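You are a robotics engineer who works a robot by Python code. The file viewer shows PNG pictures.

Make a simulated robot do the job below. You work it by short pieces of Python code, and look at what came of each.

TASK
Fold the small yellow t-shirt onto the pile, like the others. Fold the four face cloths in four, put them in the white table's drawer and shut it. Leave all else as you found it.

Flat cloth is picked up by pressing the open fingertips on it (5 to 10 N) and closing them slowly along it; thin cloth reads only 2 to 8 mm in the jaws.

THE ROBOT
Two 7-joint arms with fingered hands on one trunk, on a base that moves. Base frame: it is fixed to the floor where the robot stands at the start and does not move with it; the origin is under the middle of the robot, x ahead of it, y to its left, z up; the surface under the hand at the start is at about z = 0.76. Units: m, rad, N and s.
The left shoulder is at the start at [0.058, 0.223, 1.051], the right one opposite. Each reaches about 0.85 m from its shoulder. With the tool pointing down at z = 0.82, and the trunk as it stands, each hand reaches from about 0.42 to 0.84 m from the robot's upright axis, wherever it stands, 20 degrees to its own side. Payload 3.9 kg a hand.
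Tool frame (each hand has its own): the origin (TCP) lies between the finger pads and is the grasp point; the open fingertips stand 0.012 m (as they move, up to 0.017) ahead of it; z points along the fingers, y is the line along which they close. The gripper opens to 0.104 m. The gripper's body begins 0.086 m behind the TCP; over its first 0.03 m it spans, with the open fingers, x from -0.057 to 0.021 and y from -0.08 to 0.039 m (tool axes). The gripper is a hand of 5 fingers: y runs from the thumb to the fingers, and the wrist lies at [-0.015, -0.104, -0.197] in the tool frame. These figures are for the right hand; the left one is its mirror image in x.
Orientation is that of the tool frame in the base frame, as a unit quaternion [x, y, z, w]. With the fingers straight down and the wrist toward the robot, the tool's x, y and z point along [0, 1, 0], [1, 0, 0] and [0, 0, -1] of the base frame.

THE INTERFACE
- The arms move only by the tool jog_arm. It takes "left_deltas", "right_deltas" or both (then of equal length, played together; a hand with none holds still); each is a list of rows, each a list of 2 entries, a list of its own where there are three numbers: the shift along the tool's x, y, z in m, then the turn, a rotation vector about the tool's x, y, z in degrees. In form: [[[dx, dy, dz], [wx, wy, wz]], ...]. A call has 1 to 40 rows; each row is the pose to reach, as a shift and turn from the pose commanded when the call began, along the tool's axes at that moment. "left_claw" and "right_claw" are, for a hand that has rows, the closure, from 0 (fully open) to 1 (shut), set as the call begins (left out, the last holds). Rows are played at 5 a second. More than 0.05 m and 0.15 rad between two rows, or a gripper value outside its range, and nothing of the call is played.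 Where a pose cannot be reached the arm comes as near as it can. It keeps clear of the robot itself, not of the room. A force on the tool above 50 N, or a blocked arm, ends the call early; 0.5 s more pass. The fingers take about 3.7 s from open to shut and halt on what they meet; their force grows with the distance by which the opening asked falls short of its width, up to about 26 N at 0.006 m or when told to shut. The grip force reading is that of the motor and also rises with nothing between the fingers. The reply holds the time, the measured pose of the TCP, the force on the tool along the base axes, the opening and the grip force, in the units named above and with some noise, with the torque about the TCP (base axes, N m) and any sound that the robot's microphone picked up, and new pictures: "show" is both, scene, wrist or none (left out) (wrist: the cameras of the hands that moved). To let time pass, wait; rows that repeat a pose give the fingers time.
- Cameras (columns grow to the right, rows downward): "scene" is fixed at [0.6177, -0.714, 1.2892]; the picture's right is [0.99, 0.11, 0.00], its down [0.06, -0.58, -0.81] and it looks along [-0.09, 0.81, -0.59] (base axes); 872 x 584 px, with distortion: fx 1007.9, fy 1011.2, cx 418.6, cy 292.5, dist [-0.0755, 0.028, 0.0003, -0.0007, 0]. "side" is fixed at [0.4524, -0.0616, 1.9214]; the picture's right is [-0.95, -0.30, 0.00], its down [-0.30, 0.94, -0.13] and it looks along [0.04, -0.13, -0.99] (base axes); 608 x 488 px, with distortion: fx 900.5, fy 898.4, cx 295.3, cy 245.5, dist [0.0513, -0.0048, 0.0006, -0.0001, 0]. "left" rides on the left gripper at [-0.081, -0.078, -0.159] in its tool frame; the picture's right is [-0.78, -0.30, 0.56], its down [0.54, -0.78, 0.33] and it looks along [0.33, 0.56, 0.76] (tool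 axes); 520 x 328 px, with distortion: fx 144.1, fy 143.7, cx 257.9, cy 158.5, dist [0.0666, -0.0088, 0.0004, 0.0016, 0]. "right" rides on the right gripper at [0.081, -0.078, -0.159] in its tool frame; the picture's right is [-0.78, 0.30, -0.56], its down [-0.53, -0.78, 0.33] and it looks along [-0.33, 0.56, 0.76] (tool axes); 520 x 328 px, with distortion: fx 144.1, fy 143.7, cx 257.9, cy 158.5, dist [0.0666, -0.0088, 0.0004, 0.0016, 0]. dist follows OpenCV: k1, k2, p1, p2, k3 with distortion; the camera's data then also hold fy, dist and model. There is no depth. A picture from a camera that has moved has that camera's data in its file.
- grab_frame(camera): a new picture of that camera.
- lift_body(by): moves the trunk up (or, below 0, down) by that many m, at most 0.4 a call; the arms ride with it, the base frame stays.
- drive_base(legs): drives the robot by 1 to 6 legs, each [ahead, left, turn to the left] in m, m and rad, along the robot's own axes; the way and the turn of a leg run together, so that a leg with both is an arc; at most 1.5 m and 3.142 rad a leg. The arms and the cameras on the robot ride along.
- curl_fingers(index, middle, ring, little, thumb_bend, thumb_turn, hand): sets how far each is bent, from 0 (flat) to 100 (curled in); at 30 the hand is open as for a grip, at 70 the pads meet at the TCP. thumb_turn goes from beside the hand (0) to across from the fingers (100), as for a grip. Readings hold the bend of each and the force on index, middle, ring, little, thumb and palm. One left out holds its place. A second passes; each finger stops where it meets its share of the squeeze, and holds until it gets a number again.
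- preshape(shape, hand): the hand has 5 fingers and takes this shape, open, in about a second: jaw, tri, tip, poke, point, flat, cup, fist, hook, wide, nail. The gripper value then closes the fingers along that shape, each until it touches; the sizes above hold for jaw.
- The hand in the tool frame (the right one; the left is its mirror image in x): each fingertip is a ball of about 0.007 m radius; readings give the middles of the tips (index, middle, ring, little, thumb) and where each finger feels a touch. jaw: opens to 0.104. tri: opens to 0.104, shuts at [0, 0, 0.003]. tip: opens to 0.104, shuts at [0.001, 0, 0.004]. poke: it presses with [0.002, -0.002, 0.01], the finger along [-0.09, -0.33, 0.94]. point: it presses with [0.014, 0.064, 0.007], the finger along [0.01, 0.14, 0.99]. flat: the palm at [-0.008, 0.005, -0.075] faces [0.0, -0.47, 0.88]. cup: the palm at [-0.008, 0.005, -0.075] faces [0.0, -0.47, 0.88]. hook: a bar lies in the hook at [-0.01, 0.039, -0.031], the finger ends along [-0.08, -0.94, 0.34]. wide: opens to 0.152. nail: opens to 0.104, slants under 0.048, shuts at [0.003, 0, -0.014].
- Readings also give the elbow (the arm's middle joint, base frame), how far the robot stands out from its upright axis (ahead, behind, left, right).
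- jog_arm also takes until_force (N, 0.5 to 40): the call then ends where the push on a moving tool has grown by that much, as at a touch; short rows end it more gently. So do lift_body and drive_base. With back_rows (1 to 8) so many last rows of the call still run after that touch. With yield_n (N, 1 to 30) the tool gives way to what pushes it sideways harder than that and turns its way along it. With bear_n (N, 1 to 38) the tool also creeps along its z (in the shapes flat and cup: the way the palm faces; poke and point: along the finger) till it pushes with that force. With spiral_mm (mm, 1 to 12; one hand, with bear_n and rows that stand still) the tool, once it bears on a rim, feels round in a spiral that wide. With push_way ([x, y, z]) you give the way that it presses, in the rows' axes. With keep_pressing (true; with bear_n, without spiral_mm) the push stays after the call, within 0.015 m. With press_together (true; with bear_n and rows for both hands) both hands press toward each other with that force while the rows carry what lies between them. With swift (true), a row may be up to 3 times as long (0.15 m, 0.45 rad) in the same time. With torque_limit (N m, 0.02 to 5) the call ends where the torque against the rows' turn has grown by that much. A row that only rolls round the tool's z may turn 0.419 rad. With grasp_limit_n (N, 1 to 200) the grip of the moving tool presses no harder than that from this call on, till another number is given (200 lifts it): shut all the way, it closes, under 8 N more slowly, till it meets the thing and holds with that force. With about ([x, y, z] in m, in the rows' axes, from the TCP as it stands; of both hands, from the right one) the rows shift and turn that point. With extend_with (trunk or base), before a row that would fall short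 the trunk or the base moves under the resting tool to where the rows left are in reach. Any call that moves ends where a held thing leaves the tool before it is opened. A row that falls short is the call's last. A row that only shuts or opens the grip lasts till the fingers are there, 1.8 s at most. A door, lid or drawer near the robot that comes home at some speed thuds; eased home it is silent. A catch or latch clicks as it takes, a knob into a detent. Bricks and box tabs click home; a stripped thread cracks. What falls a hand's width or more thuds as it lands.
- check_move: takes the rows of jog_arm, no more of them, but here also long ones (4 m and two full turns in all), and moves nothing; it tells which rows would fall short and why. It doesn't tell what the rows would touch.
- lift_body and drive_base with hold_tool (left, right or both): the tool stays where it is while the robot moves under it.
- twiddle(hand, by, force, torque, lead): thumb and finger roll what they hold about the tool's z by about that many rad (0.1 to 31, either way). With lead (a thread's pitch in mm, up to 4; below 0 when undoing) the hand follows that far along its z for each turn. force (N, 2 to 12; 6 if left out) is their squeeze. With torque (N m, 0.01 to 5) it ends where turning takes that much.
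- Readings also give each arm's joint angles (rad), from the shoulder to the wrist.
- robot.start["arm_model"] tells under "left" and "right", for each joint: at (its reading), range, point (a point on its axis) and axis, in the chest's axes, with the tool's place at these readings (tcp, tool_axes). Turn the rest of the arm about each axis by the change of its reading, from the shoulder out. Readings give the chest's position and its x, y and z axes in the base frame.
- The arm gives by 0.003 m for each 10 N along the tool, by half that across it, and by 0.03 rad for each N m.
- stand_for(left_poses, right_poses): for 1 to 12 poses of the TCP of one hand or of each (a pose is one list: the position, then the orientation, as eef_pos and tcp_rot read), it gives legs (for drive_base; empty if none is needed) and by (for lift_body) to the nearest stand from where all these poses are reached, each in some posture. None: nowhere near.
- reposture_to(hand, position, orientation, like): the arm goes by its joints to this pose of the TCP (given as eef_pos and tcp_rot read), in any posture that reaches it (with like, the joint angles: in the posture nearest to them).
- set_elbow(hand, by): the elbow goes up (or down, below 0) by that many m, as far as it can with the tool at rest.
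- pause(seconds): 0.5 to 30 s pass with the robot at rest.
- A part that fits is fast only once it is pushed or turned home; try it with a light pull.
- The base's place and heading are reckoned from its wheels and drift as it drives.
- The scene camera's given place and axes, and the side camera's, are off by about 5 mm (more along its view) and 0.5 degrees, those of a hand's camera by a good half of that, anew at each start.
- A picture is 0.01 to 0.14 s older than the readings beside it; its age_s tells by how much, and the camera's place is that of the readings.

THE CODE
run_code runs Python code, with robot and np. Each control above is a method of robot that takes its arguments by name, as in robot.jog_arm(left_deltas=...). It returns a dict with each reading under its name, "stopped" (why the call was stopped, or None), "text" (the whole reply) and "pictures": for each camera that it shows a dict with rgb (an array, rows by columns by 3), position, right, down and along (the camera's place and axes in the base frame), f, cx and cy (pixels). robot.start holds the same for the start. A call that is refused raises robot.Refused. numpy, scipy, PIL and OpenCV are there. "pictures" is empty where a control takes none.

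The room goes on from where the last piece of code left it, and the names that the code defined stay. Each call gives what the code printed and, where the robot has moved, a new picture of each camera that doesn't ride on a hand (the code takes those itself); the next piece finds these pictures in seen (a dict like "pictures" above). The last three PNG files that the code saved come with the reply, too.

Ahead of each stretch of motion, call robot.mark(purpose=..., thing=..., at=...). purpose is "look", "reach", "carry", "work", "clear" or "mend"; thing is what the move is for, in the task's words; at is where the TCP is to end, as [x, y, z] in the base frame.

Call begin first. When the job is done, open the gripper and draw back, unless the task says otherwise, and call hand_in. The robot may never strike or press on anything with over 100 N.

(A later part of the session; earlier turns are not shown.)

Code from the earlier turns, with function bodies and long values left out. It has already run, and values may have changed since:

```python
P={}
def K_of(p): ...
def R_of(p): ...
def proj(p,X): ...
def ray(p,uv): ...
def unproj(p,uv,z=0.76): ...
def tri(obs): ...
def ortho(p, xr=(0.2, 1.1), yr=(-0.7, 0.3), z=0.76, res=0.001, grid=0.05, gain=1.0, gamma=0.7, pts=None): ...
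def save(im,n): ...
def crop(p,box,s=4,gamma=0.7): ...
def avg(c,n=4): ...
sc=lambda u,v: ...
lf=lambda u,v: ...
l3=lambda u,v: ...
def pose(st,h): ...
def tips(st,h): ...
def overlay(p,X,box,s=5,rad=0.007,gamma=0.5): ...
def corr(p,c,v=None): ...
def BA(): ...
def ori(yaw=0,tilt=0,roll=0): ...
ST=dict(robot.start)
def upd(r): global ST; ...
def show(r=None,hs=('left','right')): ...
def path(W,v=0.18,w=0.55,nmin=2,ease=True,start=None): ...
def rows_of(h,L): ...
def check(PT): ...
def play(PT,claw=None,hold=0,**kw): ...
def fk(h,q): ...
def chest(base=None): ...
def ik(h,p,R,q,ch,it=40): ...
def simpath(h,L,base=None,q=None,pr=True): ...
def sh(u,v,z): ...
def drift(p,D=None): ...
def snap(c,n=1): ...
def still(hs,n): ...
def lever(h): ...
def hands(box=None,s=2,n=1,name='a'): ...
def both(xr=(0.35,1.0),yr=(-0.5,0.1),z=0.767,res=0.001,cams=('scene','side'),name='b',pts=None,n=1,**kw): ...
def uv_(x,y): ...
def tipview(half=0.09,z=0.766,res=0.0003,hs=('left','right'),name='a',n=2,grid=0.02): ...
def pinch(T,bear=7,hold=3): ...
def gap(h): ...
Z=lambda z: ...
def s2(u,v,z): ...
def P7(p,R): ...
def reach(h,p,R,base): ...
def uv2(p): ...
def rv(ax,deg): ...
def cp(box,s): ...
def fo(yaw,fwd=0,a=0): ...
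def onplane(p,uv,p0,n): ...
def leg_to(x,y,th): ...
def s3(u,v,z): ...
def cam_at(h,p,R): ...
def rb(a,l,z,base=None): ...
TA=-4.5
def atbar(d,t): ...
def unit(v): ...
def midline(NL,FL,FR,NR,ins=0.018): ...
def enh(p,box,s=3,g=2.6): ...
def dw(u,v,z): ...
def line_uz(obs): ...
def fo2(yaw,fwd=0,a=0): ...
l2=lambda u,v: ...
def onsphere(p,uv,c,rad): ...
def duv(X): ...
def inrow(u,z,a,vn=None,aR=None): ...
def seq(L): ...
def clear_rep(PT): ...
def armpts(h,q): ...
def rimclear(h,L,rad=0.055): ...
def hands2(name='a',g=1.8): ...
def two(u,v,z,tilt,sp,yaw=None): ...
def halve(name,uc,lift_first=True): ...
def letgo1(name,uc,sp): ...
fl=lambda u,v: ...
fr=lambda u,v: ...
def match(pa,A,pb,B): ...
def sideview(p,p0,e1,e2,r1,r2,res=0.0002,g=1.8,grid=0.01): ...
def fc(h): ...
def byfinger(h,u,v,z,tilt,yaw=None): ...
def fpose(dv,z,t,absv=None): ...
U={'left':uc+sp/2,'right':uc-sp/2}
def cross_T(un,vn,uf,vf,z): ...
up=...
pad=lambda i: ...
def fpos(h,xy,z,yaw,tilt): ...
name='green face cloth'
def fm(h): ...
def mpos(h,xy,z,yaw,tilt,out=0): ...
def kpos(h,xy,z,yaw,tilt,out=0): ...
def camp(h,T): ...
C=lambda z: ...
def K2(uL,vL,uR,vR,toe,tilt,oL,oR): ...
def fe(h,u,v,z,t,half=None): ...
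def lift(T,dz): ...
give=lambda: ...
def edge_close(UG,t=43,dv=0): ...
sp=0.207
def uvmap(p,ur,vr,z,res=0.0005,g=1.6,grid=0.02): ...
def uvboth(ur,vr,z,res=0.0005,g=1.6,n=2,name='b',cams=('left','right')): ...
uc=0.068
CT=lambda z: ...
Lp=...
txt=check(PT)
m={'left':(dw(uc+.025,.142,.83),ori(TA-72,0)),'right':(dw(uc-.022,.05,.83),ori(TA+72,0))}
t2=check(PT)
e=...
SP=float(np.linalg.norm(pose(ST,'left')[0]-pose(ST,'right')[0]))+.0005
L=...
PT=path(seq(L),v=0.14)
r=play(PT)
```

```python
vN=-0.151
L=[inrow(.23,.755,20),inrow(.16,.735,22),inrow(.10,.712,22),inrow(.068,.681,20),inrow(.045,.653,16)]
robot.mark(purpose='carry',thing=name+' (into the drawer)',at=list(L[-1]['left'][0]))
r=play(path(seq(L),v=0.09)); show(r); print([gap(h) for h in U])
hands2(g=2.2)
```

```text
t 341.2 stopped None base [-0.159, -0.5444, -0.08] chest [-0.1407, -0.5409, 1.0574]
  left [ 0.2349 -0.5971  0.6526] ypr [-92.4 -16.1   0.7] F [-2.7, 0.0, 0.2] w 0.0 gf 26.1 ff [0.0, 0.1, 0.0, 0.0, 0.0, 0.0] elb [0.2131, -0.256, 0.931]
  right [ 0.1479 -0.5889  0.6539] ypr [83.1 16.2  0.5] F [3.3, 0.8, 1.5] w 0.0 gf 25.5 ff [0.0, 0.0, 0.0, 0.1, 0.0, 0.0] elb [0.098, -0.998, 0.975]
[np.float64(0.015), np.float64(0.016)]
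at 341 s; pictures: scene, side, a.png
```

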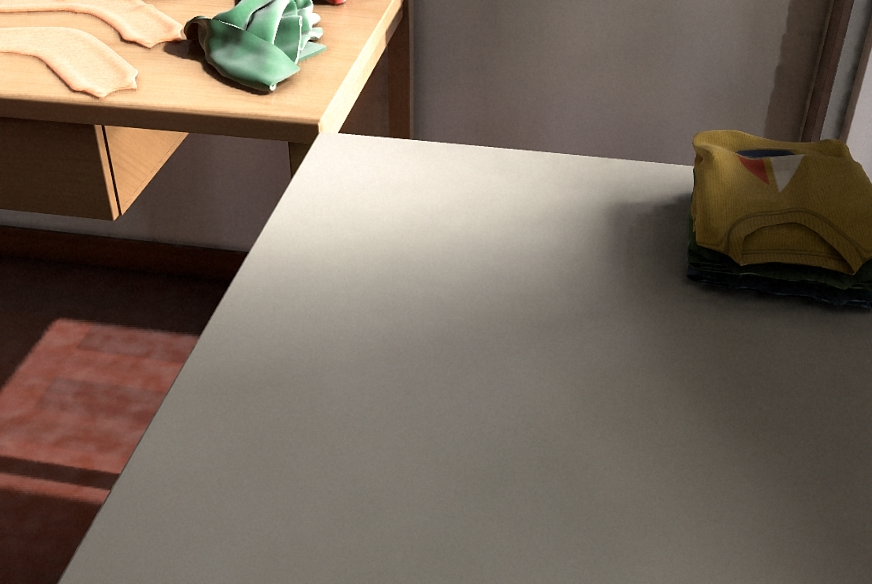

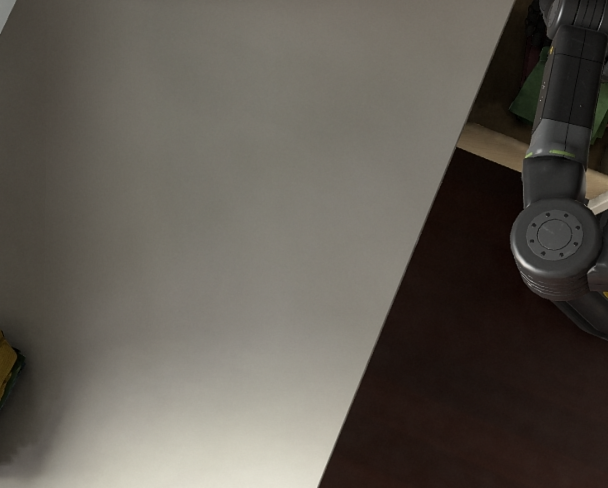

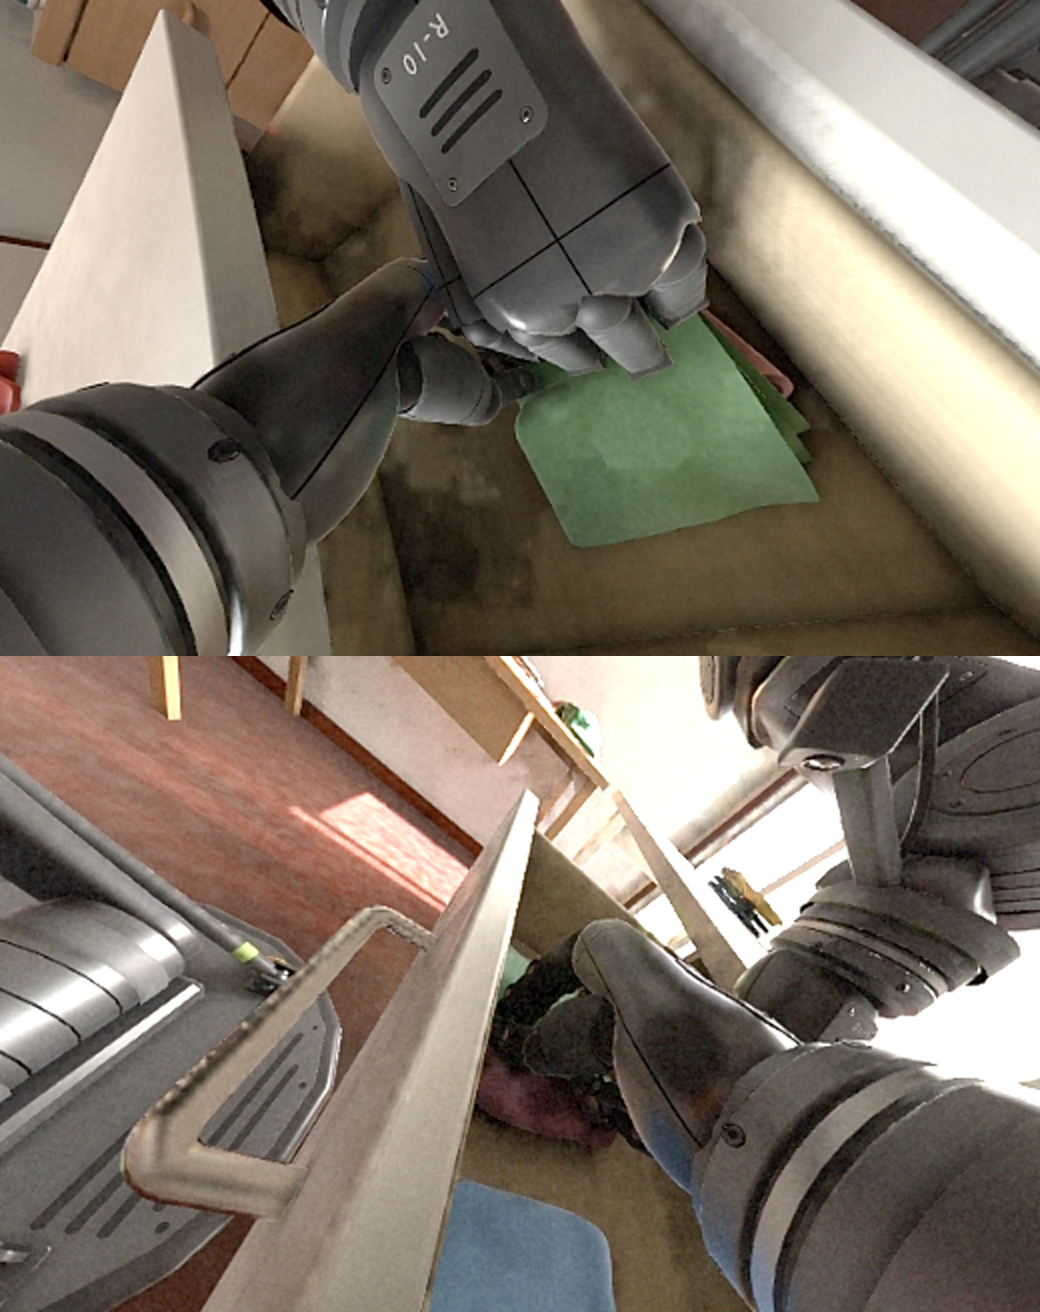

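```python
robot.mark(purpose='clear',thing=name,at=list(inrow(0,.80,0)['left'][0]))
r=play(path(seq([inrow(.041,.659,15)]),nmin=4,ease=False),claw=0.76)
r=play(path(seq([inrow(.028,.683,11),inrow(.015,.735,4),inrow(-.01,.81,0,vn=-.135)]),v=0.13),claw=0.67); show(r)
hands2(g=2.2)
uvboth((-.22,.22),(-.21,.0),0.64,res=0.0004,g=2.0,n=3)
```

```text
t 345.5 stopped None base [-0.159, -0.5444, -0.08] chest [-0.1403, -0.5413, 1.0567]
  left [ 0.2468 -0.65    0.81  ] ypr [-92.5   0.1   0.3] F [0.0, 0.2, 0.1] w 0.032 gf 0.1 ff [0.0, 0.0, 0.1, 0.0, 0.0, 0.0] elb [0.227, -0.245, 0.9849]
  right [ 0.1601 -0.6438  0.8105] ypr [83.3  0.  -0.1] F [-0.2, 0.3, 0.2] w 0.0348 gf 0.0 ff [0.0, 0.0, 0.0, 0.1, 0.1, 0.0] elb [0.077, -1.018, 1.118]
at 345 s; pictures: scene, side, a.png, b.png
```

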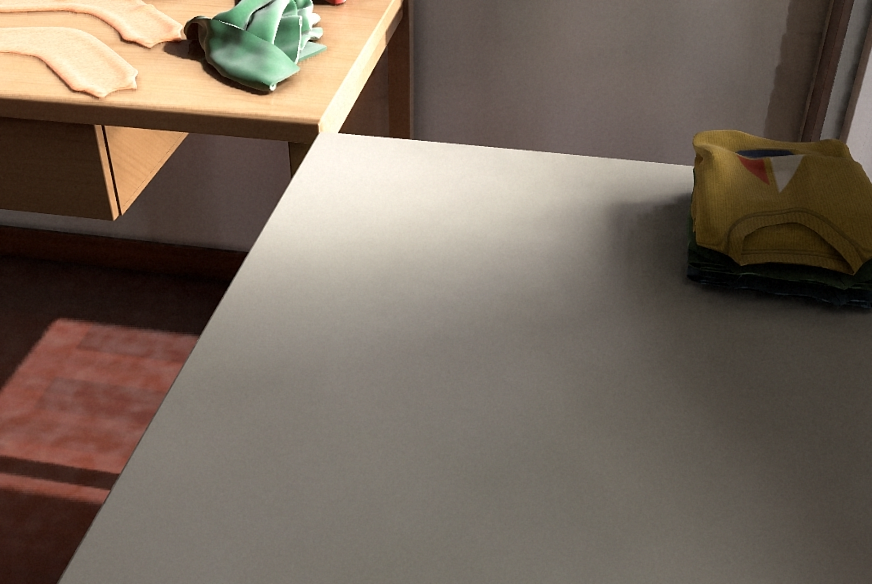

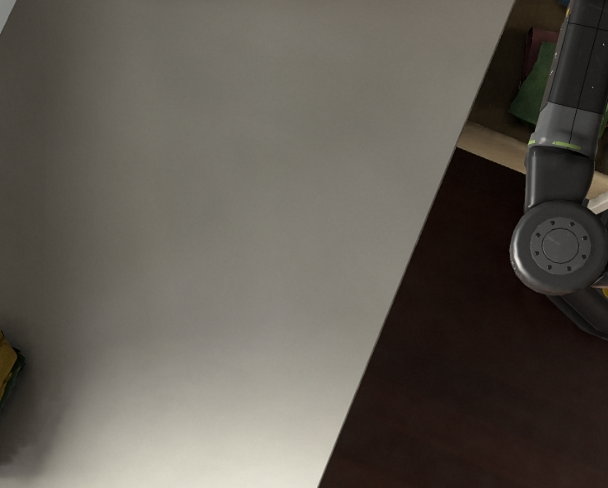

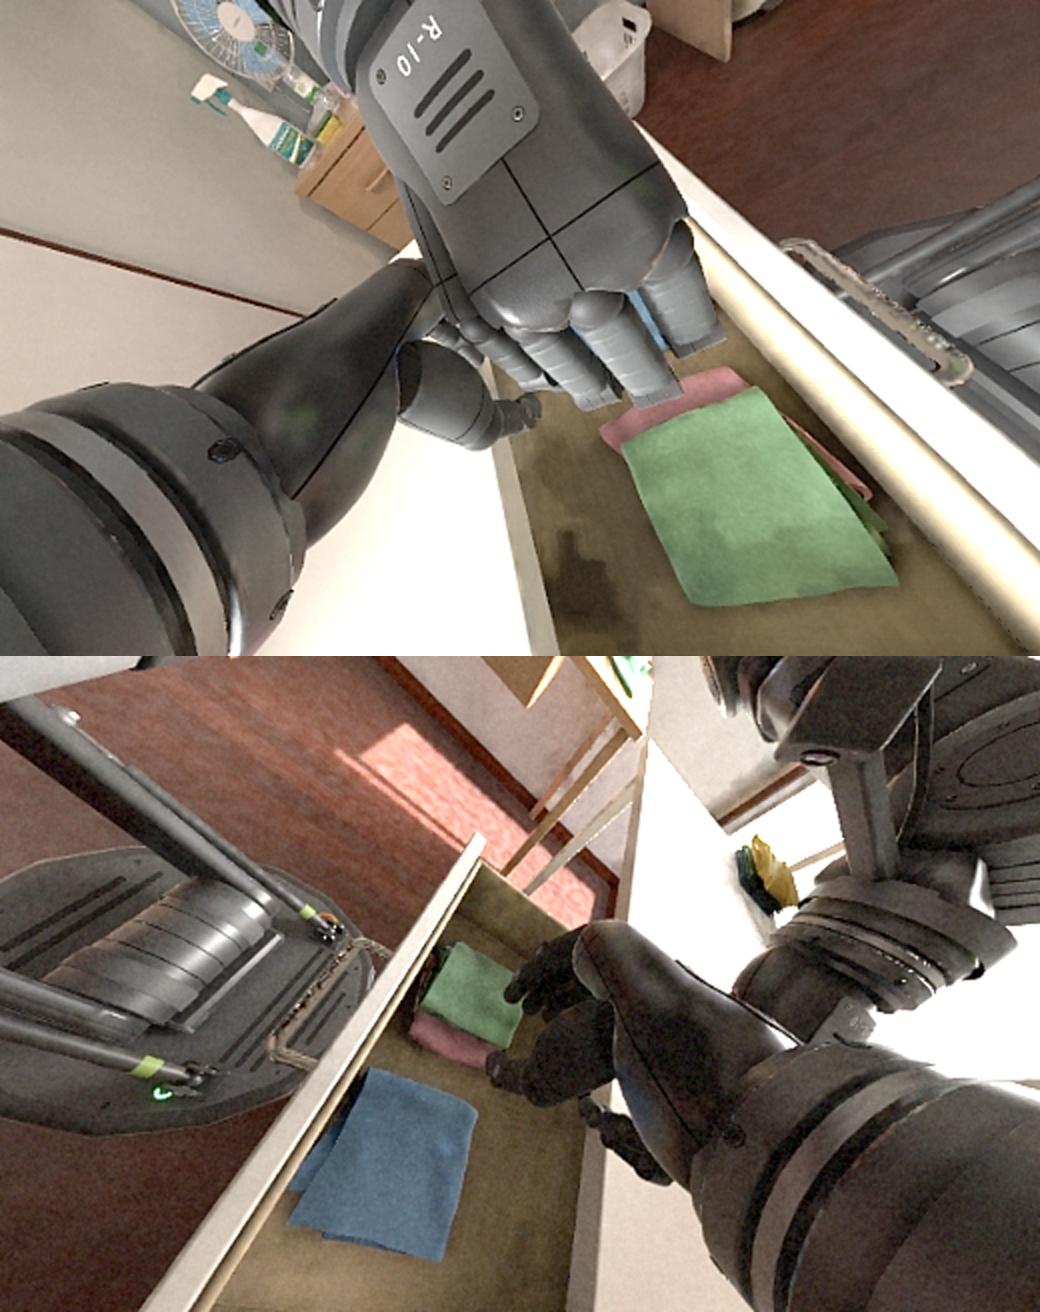

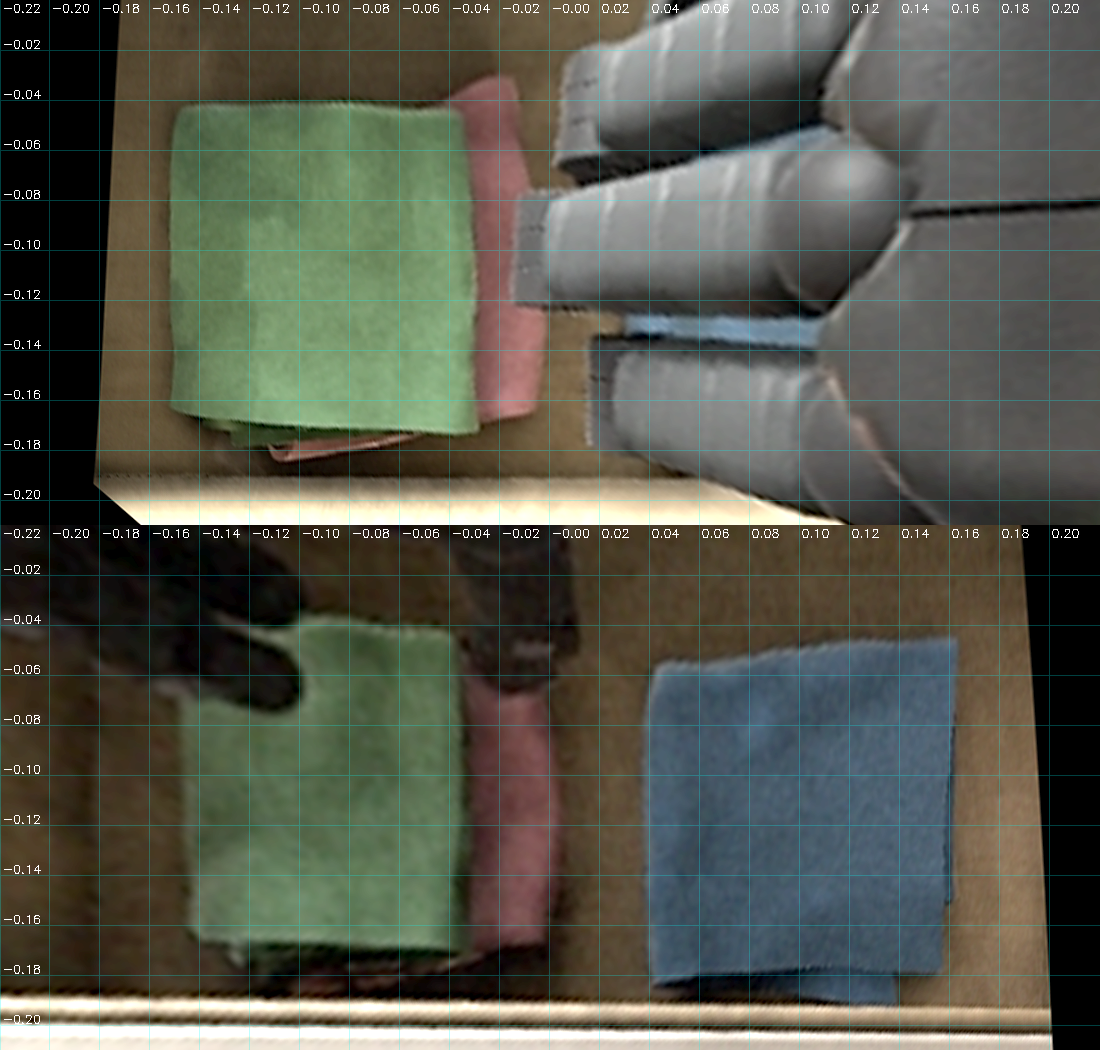

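```python
name='red face cloth'; FI={'left':1,'right':1}
base=[-0.132,-0.785,-0.08]
for yw in(-10,-20,-35):
    p,R=kpos('left',[0.64,-0.757],.77,yw,1,8); e,q=reach('left',p,R,base); print(yw,round(e,3),np.round(q,2))
robot.mark(purpose='reach',thing=name,at=[0.58,-0.73,0.85])
r=upd(robot.drive_base(legs=[leg_to(*base)])); show(r)
m={'left':(np.array([0.39,-0.78,0.87]),ori(-55,3,-4)),'right':(np.array([0.29,-0.90,0.87]),ori(50,3,0))}
e={'left':kpos('left',[0.595,-0.735],.845,-20,2,8),'right':(np.array([0.47,-0.93,0.88]),ori(15,0,0))}
PT=path(seq([m,e]),v=0.2); txt=check(PT); print(txt)
if 'every' in txt:
    r=play(PT); show(r)
    hands2(g=1.5)
    both(xr=(0.58,0.86),yr=(-0.95,-0.68),z=0.768,res=0.0004,cams=('left','right'),name='b',n=6,gain=1.5,grid=0.02)
    save(enh(P['side'] if False else snap('side',6),(490,0,608,160),s=6,g=2.2),'c')
```

```text
-10 0.0 [ 1.38  0.16 -0.98  0.8   0.78 -1.02  0.49]
-20 0.0 [ 1.39  0.17 -0.96  0.74  0.95 -0.98  0.21]
-35 0.0 [ 1.45  0.12 -0.91  0.5   1.21 -0.99 -0.3 ]
t 347.7 stopped None base [-0.1358, -0.7697, -0.078] chest [-0.1121, -0.7738, 1.0569]
  left [ 0.2753 -0.8815  0.8097] ypr [-92.3   0.2   0.2] F [0.2, 0.1, -0.1] w 0.032 gf 0.0 ff [0.0, 0.0, 0.0, 0.0, 0.0, 0.0] elb [0.255, -0.475, 0.984]
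  right [ 0.189  -0.8751  0.81  ] ypr [83.5  0.  -0.1] F [0.0, 0.1, 0.4] w 0.0348 gf 0.0 ff [0.0, 0.1, 0.0, 0.0, 0.1, 0.1] elb [0.107, -1.249, 1.118]
every row is in reach
t 351.1 stopped None base [-0.1358, -0.7699, -0.076] chest [-0.1108, -0.7724, 1.0562]
  left [ 0.5684 -0.7347  0.8492] ypr [-20.2   2.   -8. ] F [0.1, -0.1, -0.2] w 0.032 gf 0.0 ff [0.0, 0.1, 0.0, 0.1, 0.0, 0.0] elb [0.253, -0.452, 1.016]
  right [ 0.4701 -0.9291  0.88  ] ypr [15.1  0.1 -0.3] F [0.0, 0.3, 0.2] w 0.0348 gf 0.1 ff [0.1, 0.0, 0.0, 0.0, 0.0, 0.1] elb [0.162, -1.177, 1.156]
at 351 s; pictures: scene, side, a.png, b.png, c.png
```

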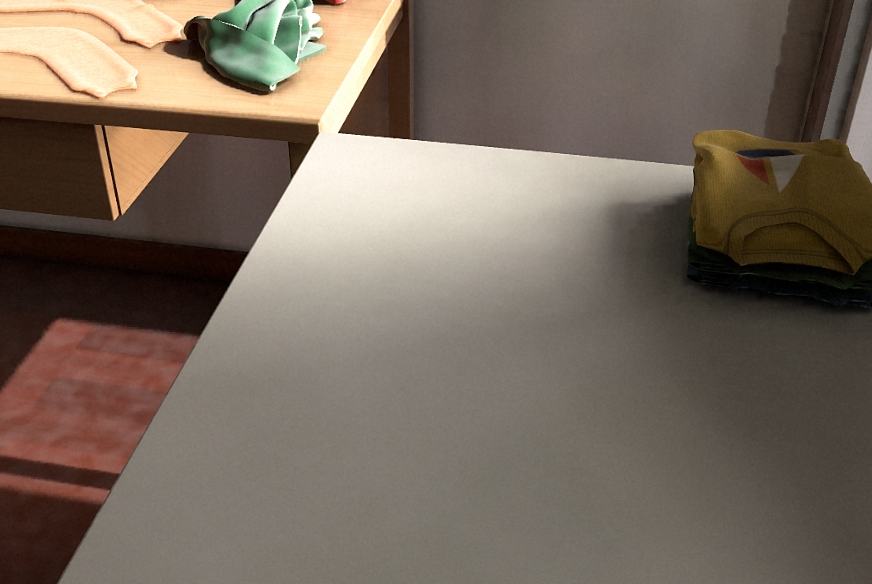

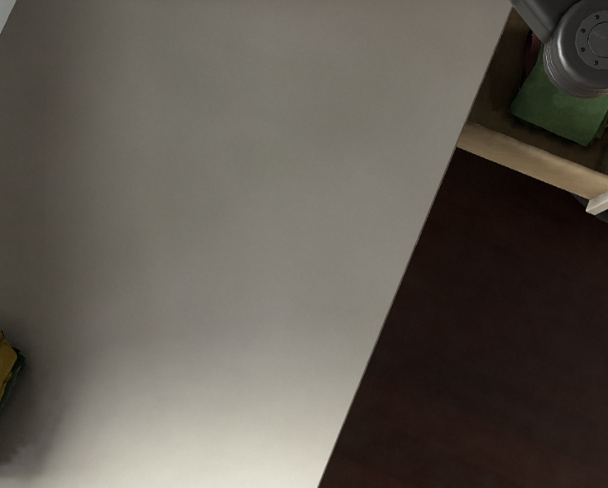

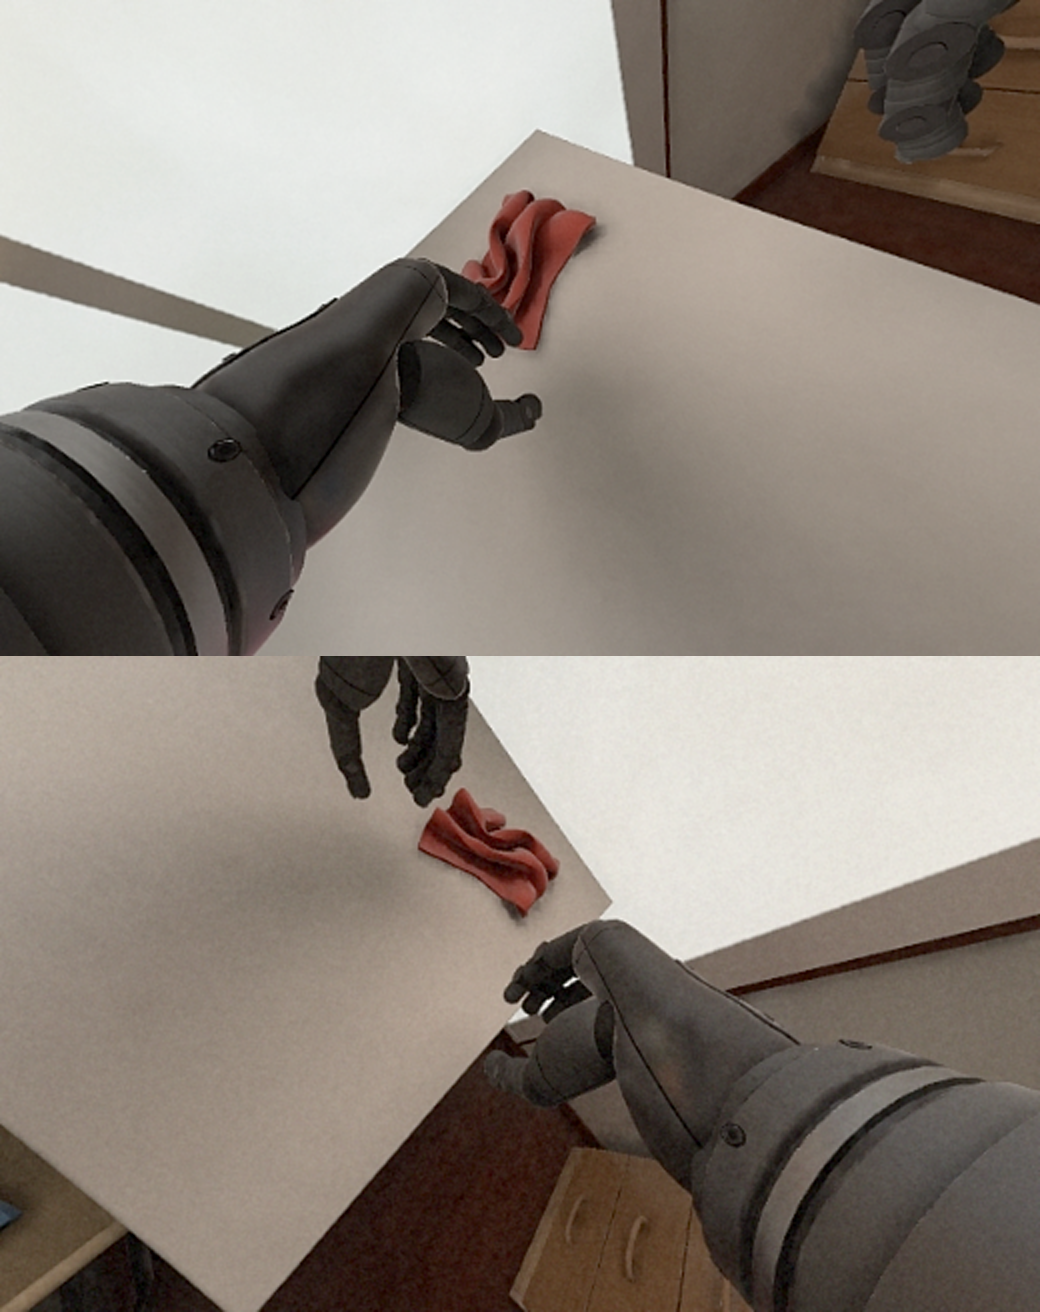

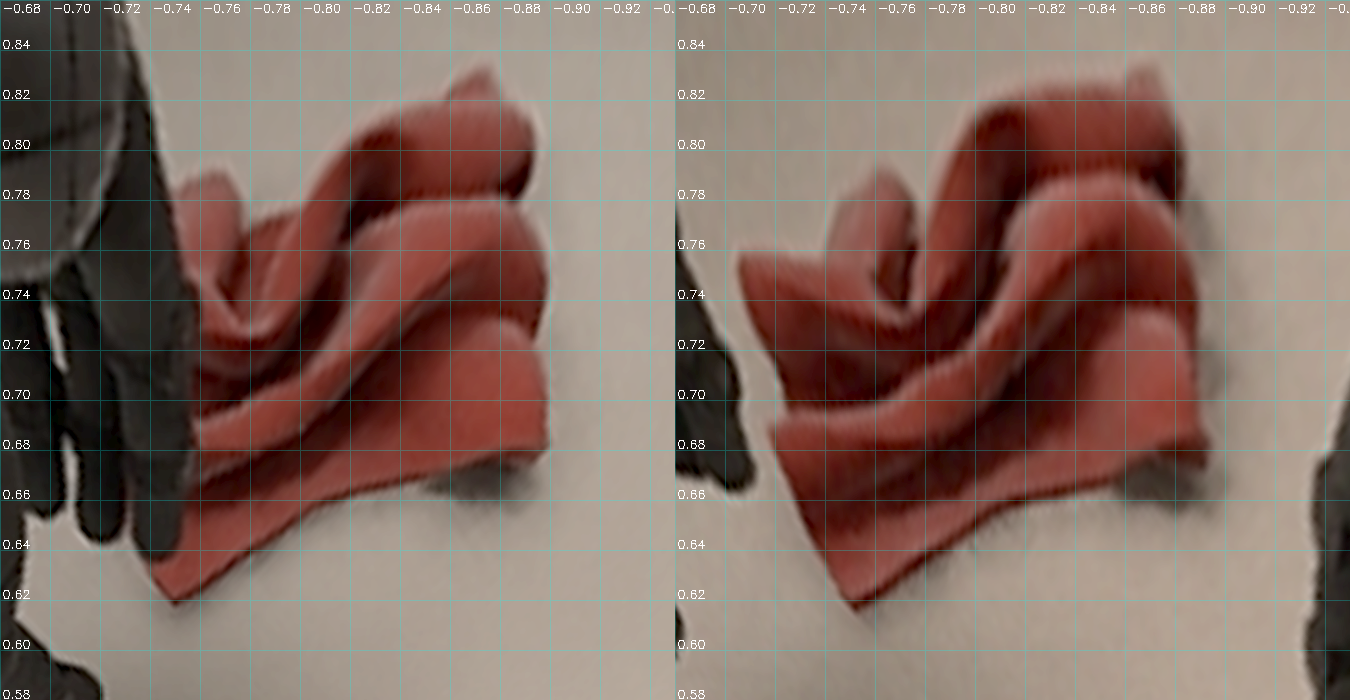

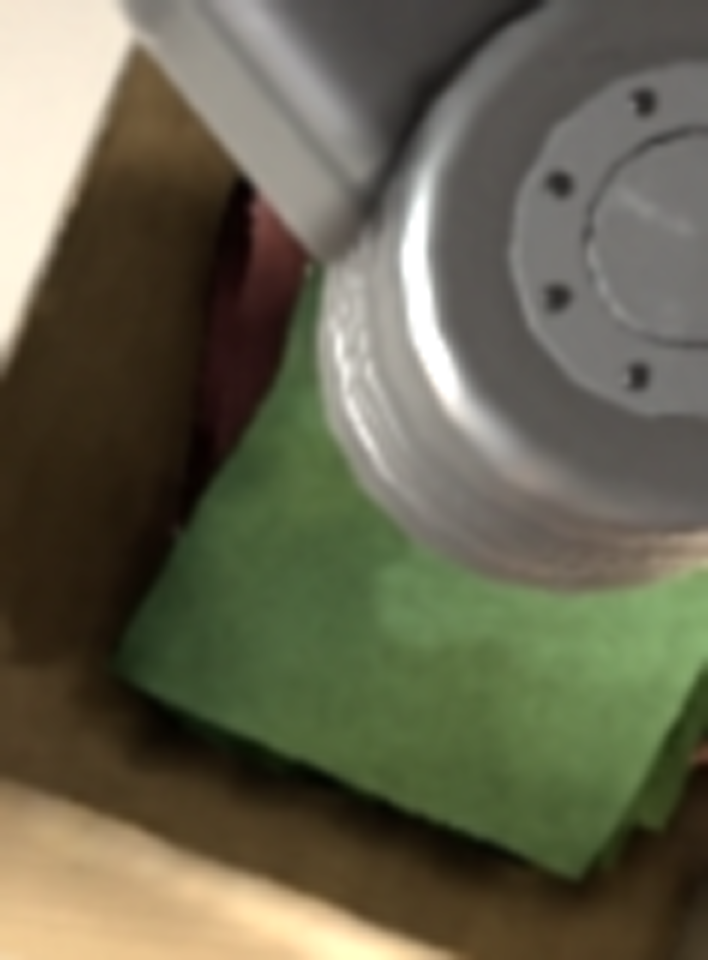

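```python
robot.mark(purpose='reach',thing=name,at=list(kpos('left',[0.647,-0.754],.771,-8,1,7)[0]))
PT=path({'left':[kpos('left',[0.638,-0.752],.805,-10,1,7),kpos('left',[0.646,-0.754],.779,-8,1,7)]},v=0.1); txt=check(PT); print(txt)
if 'every' in txt:
    r=play(PT)
    r=play(path({'left':[kpos('left',[0.647,-0.754],.770,-8,1,7)]},v=0.05),hold=2,bear_n=3); show(r,['left']); print(np.round(tips(ST,'left'),4))
    zl=tips(ST,'left')[1,2]
    if zl<0.772:
        W=[kpos('left',[0.575,-0.70],zl,-12,1,7),kpos('left',[0.495,-0.635],zl,-14,1,7)]
        robot.mark(purpose='work',thing=name+' (spread it)',at=list(W[-1][0]))
        r=play(path({'left':W},v=0.09),bear_n=3.5,keep_pressing=True); show(r)
hands2(g=1.5)
both(xr=(0.44,0.84),yr=(-0.95,-0.56),z=0.766,res=0.0006,cams=('left','right'),name='b',n=3,gain=1.5,grid=0.02,pts=[tips(ST,'left')[1]])
```

```text
every row is in reach
t 354.3 stopped None base [-0.1357, -0.7699, -0.076] chest [-0.1112, -0.773, 1.0562]
  left [ 0.6214 -0.7611  0.7743] ypr [-8.   1.4 -7.1] F [-0.3, 0.4, 5.1] w 0.032 gf 0.1 ff [0.0, 0.0, 0.0, 0.1, 0.1, 0.0] elb [0.265, -0.539, 0.988]
[[ 0.6447 -0.7709  0.7713]
 [ 0.6474 -0.7545  0.7704]
 [ 0.6493 -0.7368  0.771 ]
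 [ 0.6544 -0.7209  0.7811]
 [ 0.5963 -0.7588  0.7711]]
t 357.4 stopped None base [-0.1357, -0.7699, -0.076] chest [-0.1116, -0.7721, 1.0562]
  left [ 0.469  -0.6393  0.774 ] ypr [-14.2   1.3  -6.7] F [1.6, -0.3, 5.6] w 0.0322 gf 0.0 ff [0.1, 0.0, 0.0, 0.0, 0.0, 0.0] elb [0.181, -0.34, 0.976]
  right [ 0.47   -0.9287  0.8804] ypr [15.1  0.1 -0.3] F [-0.2, 0.3, 0.2] w 0.0348 gf 0.1 ff [0.0, 0.0, 0.0, 0.0, 0.1, 0.0] elb [0.162, -1.177, 1.155]
at 357 s; pictures: scene, side, a.png, b.png
```

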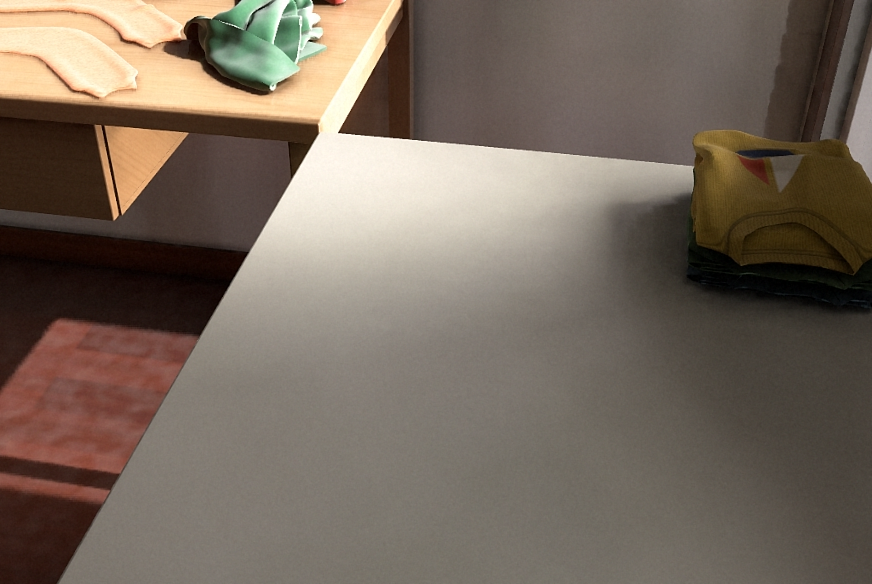

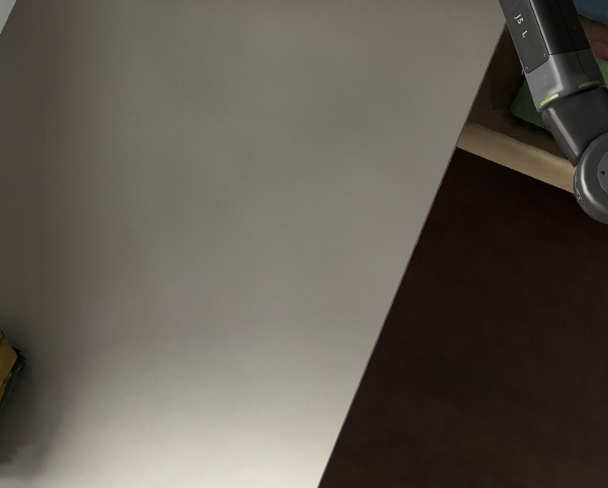

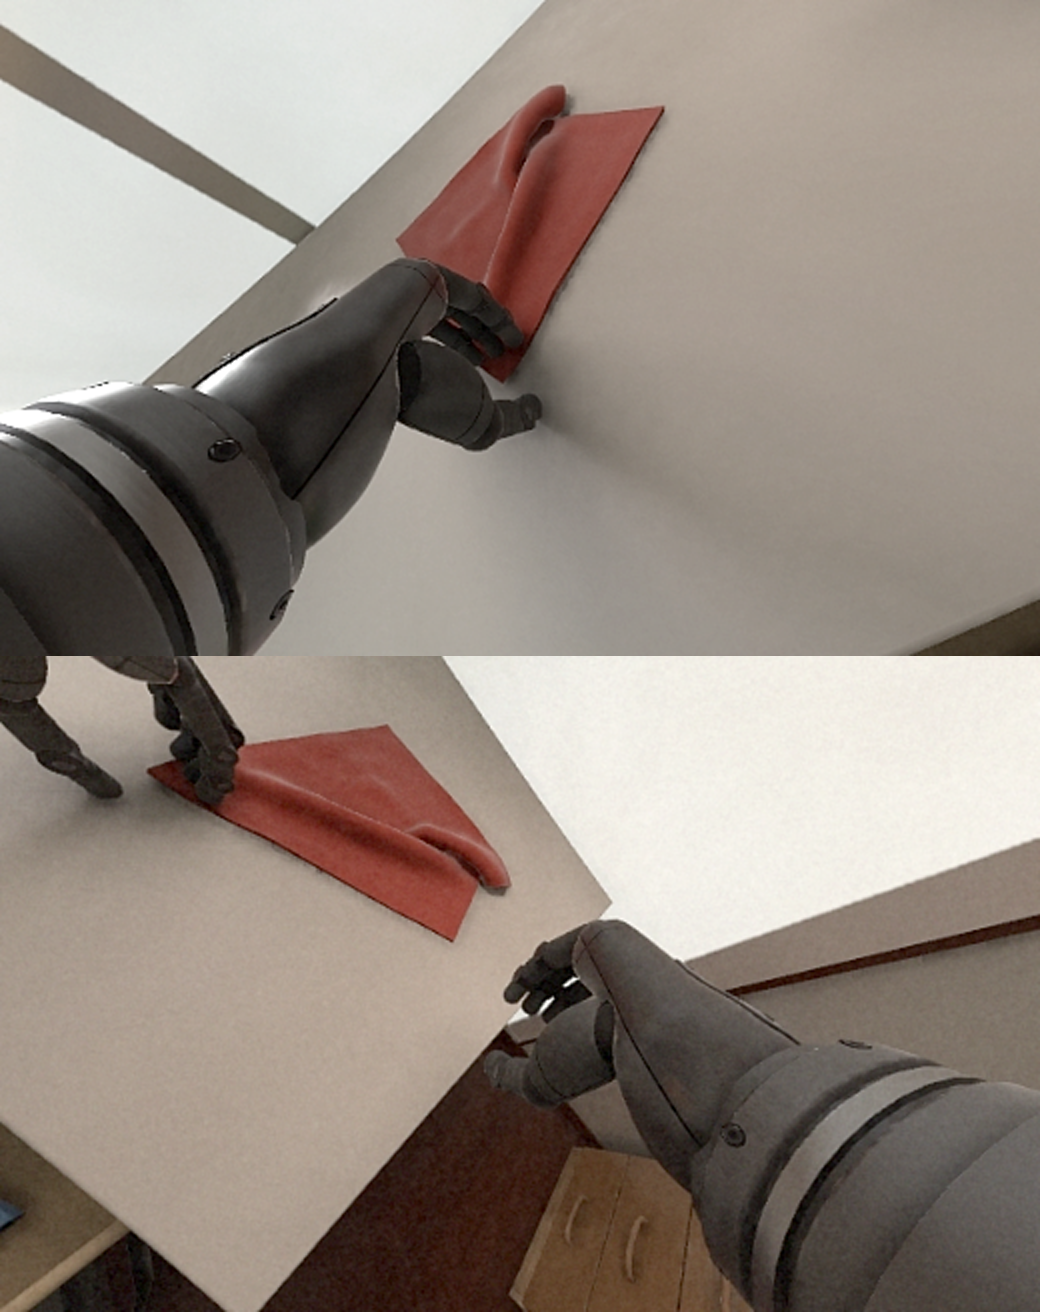

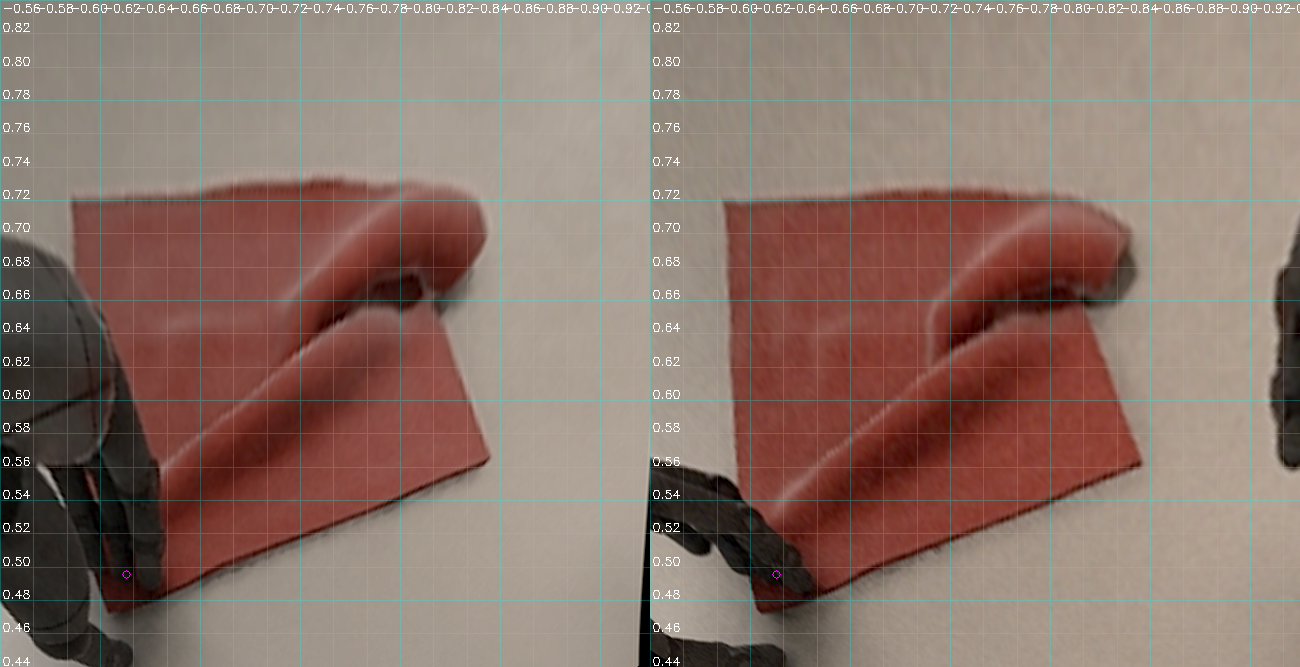

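```python
robot.mark(purpose='reach',thing=name,at=list(kpos('right',[0.5775,-0.831],.77,16,1,7)[0]))
PT=path({'right':[kpos('right',[0.565,-0.842],.81,16,1,6),kpos('right',[0.577,-0.831],.779,16,1,7)]},v=0.14); txt=check(PT); print(txt)
if 'every' in txt:
    r=play(PT)
    r=play(path({'right':[kpos('right',[0.5775,-0.831],.770,16,1,7)]},v=0.05),hold=2,bear_n=3); show(r); print(np.round(tips(ST,'right'),4))
    zz={h:tips(ST,h)[1,2] for h in U}; c0={h:duv(tips(ST,h)[1])[0] for h in U}; print(c0)
    def K3(uL,vL,vR,yL,yR,tilt=1,out=7,d=0.2135):
        uR=uL-np.sqrt(d*d-(vL-vR)**2)
        return {'left':kpos('left',dw(uL,vL,0)[:2],zz['left'],yL,tilt,out),'right':kpos('right',dw(uR,vR,0)[:2],zz['right'],yR,tilt,out)}
    L=[K3(.025,.185,.245,-14,10),K3(.026,.16,.18,-13,5),K3(.027,.122,.122,TA-7,TA+7,1,6)]
    robot.mark(purpose='work',thing=name+' (draw it to the edge)',at=list(L[-1]['left'][0]))
    r=play(path(seq(L),v=0.09),bear_n=4,keep_pressing=True); show(r)
    r=upd(robot.drive_base(legs=[[-0.042,0,0]])); show(r); print([duv(tips(ST,h)[1]) for h in U])
hands2(g=1.5)
uvboth((-.24,.08),(0.0,.33),0.764,res=0.0005,n=3)
```

```text
every row is in reach
t 361.6 stopped None base [-0.1358, -0.7699, -0.076] chest [-0.1125, -0.7715, 1.058]
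  left [ 0.4681 -0.6379  0.7746] ypr [-14.2   1.1  -6.6] F [0.5, -0.3, 4.0] w 0.0318 gf 0.0 ff [0.1, 0.0, 0.1, 0.0, 0.0, 0.1] elb [0.18, -0.339, 0.978]
  right [ 0.5519 -0.8271  0.7743] ypr [16.3  1.2  7. ] F [-0.7, -0.2, 4.2] w 0.0352 gf 0.0 ff [0.1, 0.0, 0.0, 0.1, 0.0, 0.0] elb [0.227, -1.07, 1.061]
[[ 0.5733 -0.815   0.772 ]
 [ 0.5763 -0.8308  0.7696]
 [ 0.5833 -0.8467  0.7712]
 [ 0.5901 -0.8625  0.7815]
 [ 0.5275 -0.8335  0.7718]]
{'left': array([0.026, 0.197, 0.771]), 'right': array([-0.164,  0.294,  0.77 ])}
t 364.4 stopped None base [-0.1357, -0.7699, -0.076] chest [-0.1129, -0.7715, 1.058]
  left [ 0.3942 -0.6325  0.7744] ypr [-11.2   1.   -6. ] F [1.0, 0.1, 3.3] w 0.0322 gf 0.1 ff [0.1, 0.0, 0.0, 0.1, 0.0, 0.0] elb [0.15, -0.311, 0.975]
  right [ 0.3809 -0.8297  0.7747] ypr [2.4 1.1 6. ] F [1.4, -0.5, 4.8] w 0.0356 gf 0.0 ff [0.0, 0.1, 0.0, 0.0, 0.0, 0.0] elb [0.201, -1.138, 1.091]
t 366.0 stopped None base [-0.1741, -0.7677, -0.077] chest [-0.1559, -0.7681, 1.058]
  left [ 0.3512 -0.6296  0.7741] ypr [-11.2   0.9  -5.9] F [-1.0, 0.1, 4.9] w 0.032 gf 0.0 ff [0.0, 0.1, 0.1, 0.1, 0.1, 0.0] elb [0.108, -0.308, 0.974]
  right [ 0.3369 -0.8262  0.7744] ypr [2.4 1.1 6.1] F [-1.6, 0.3, 5.0] w 0.0336 gf 0.0 ff [0.1, 0.1, 0.0, 0.1, 0.0, 0.0] elb [0.159, -1.135, 1.09]
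[array([[0.027, 0.078, 0.77 ]]), array([[-0.186,  0.079,  0.77 ]])]
at 366 s; pictures: scene, side, a.png, b.png
```

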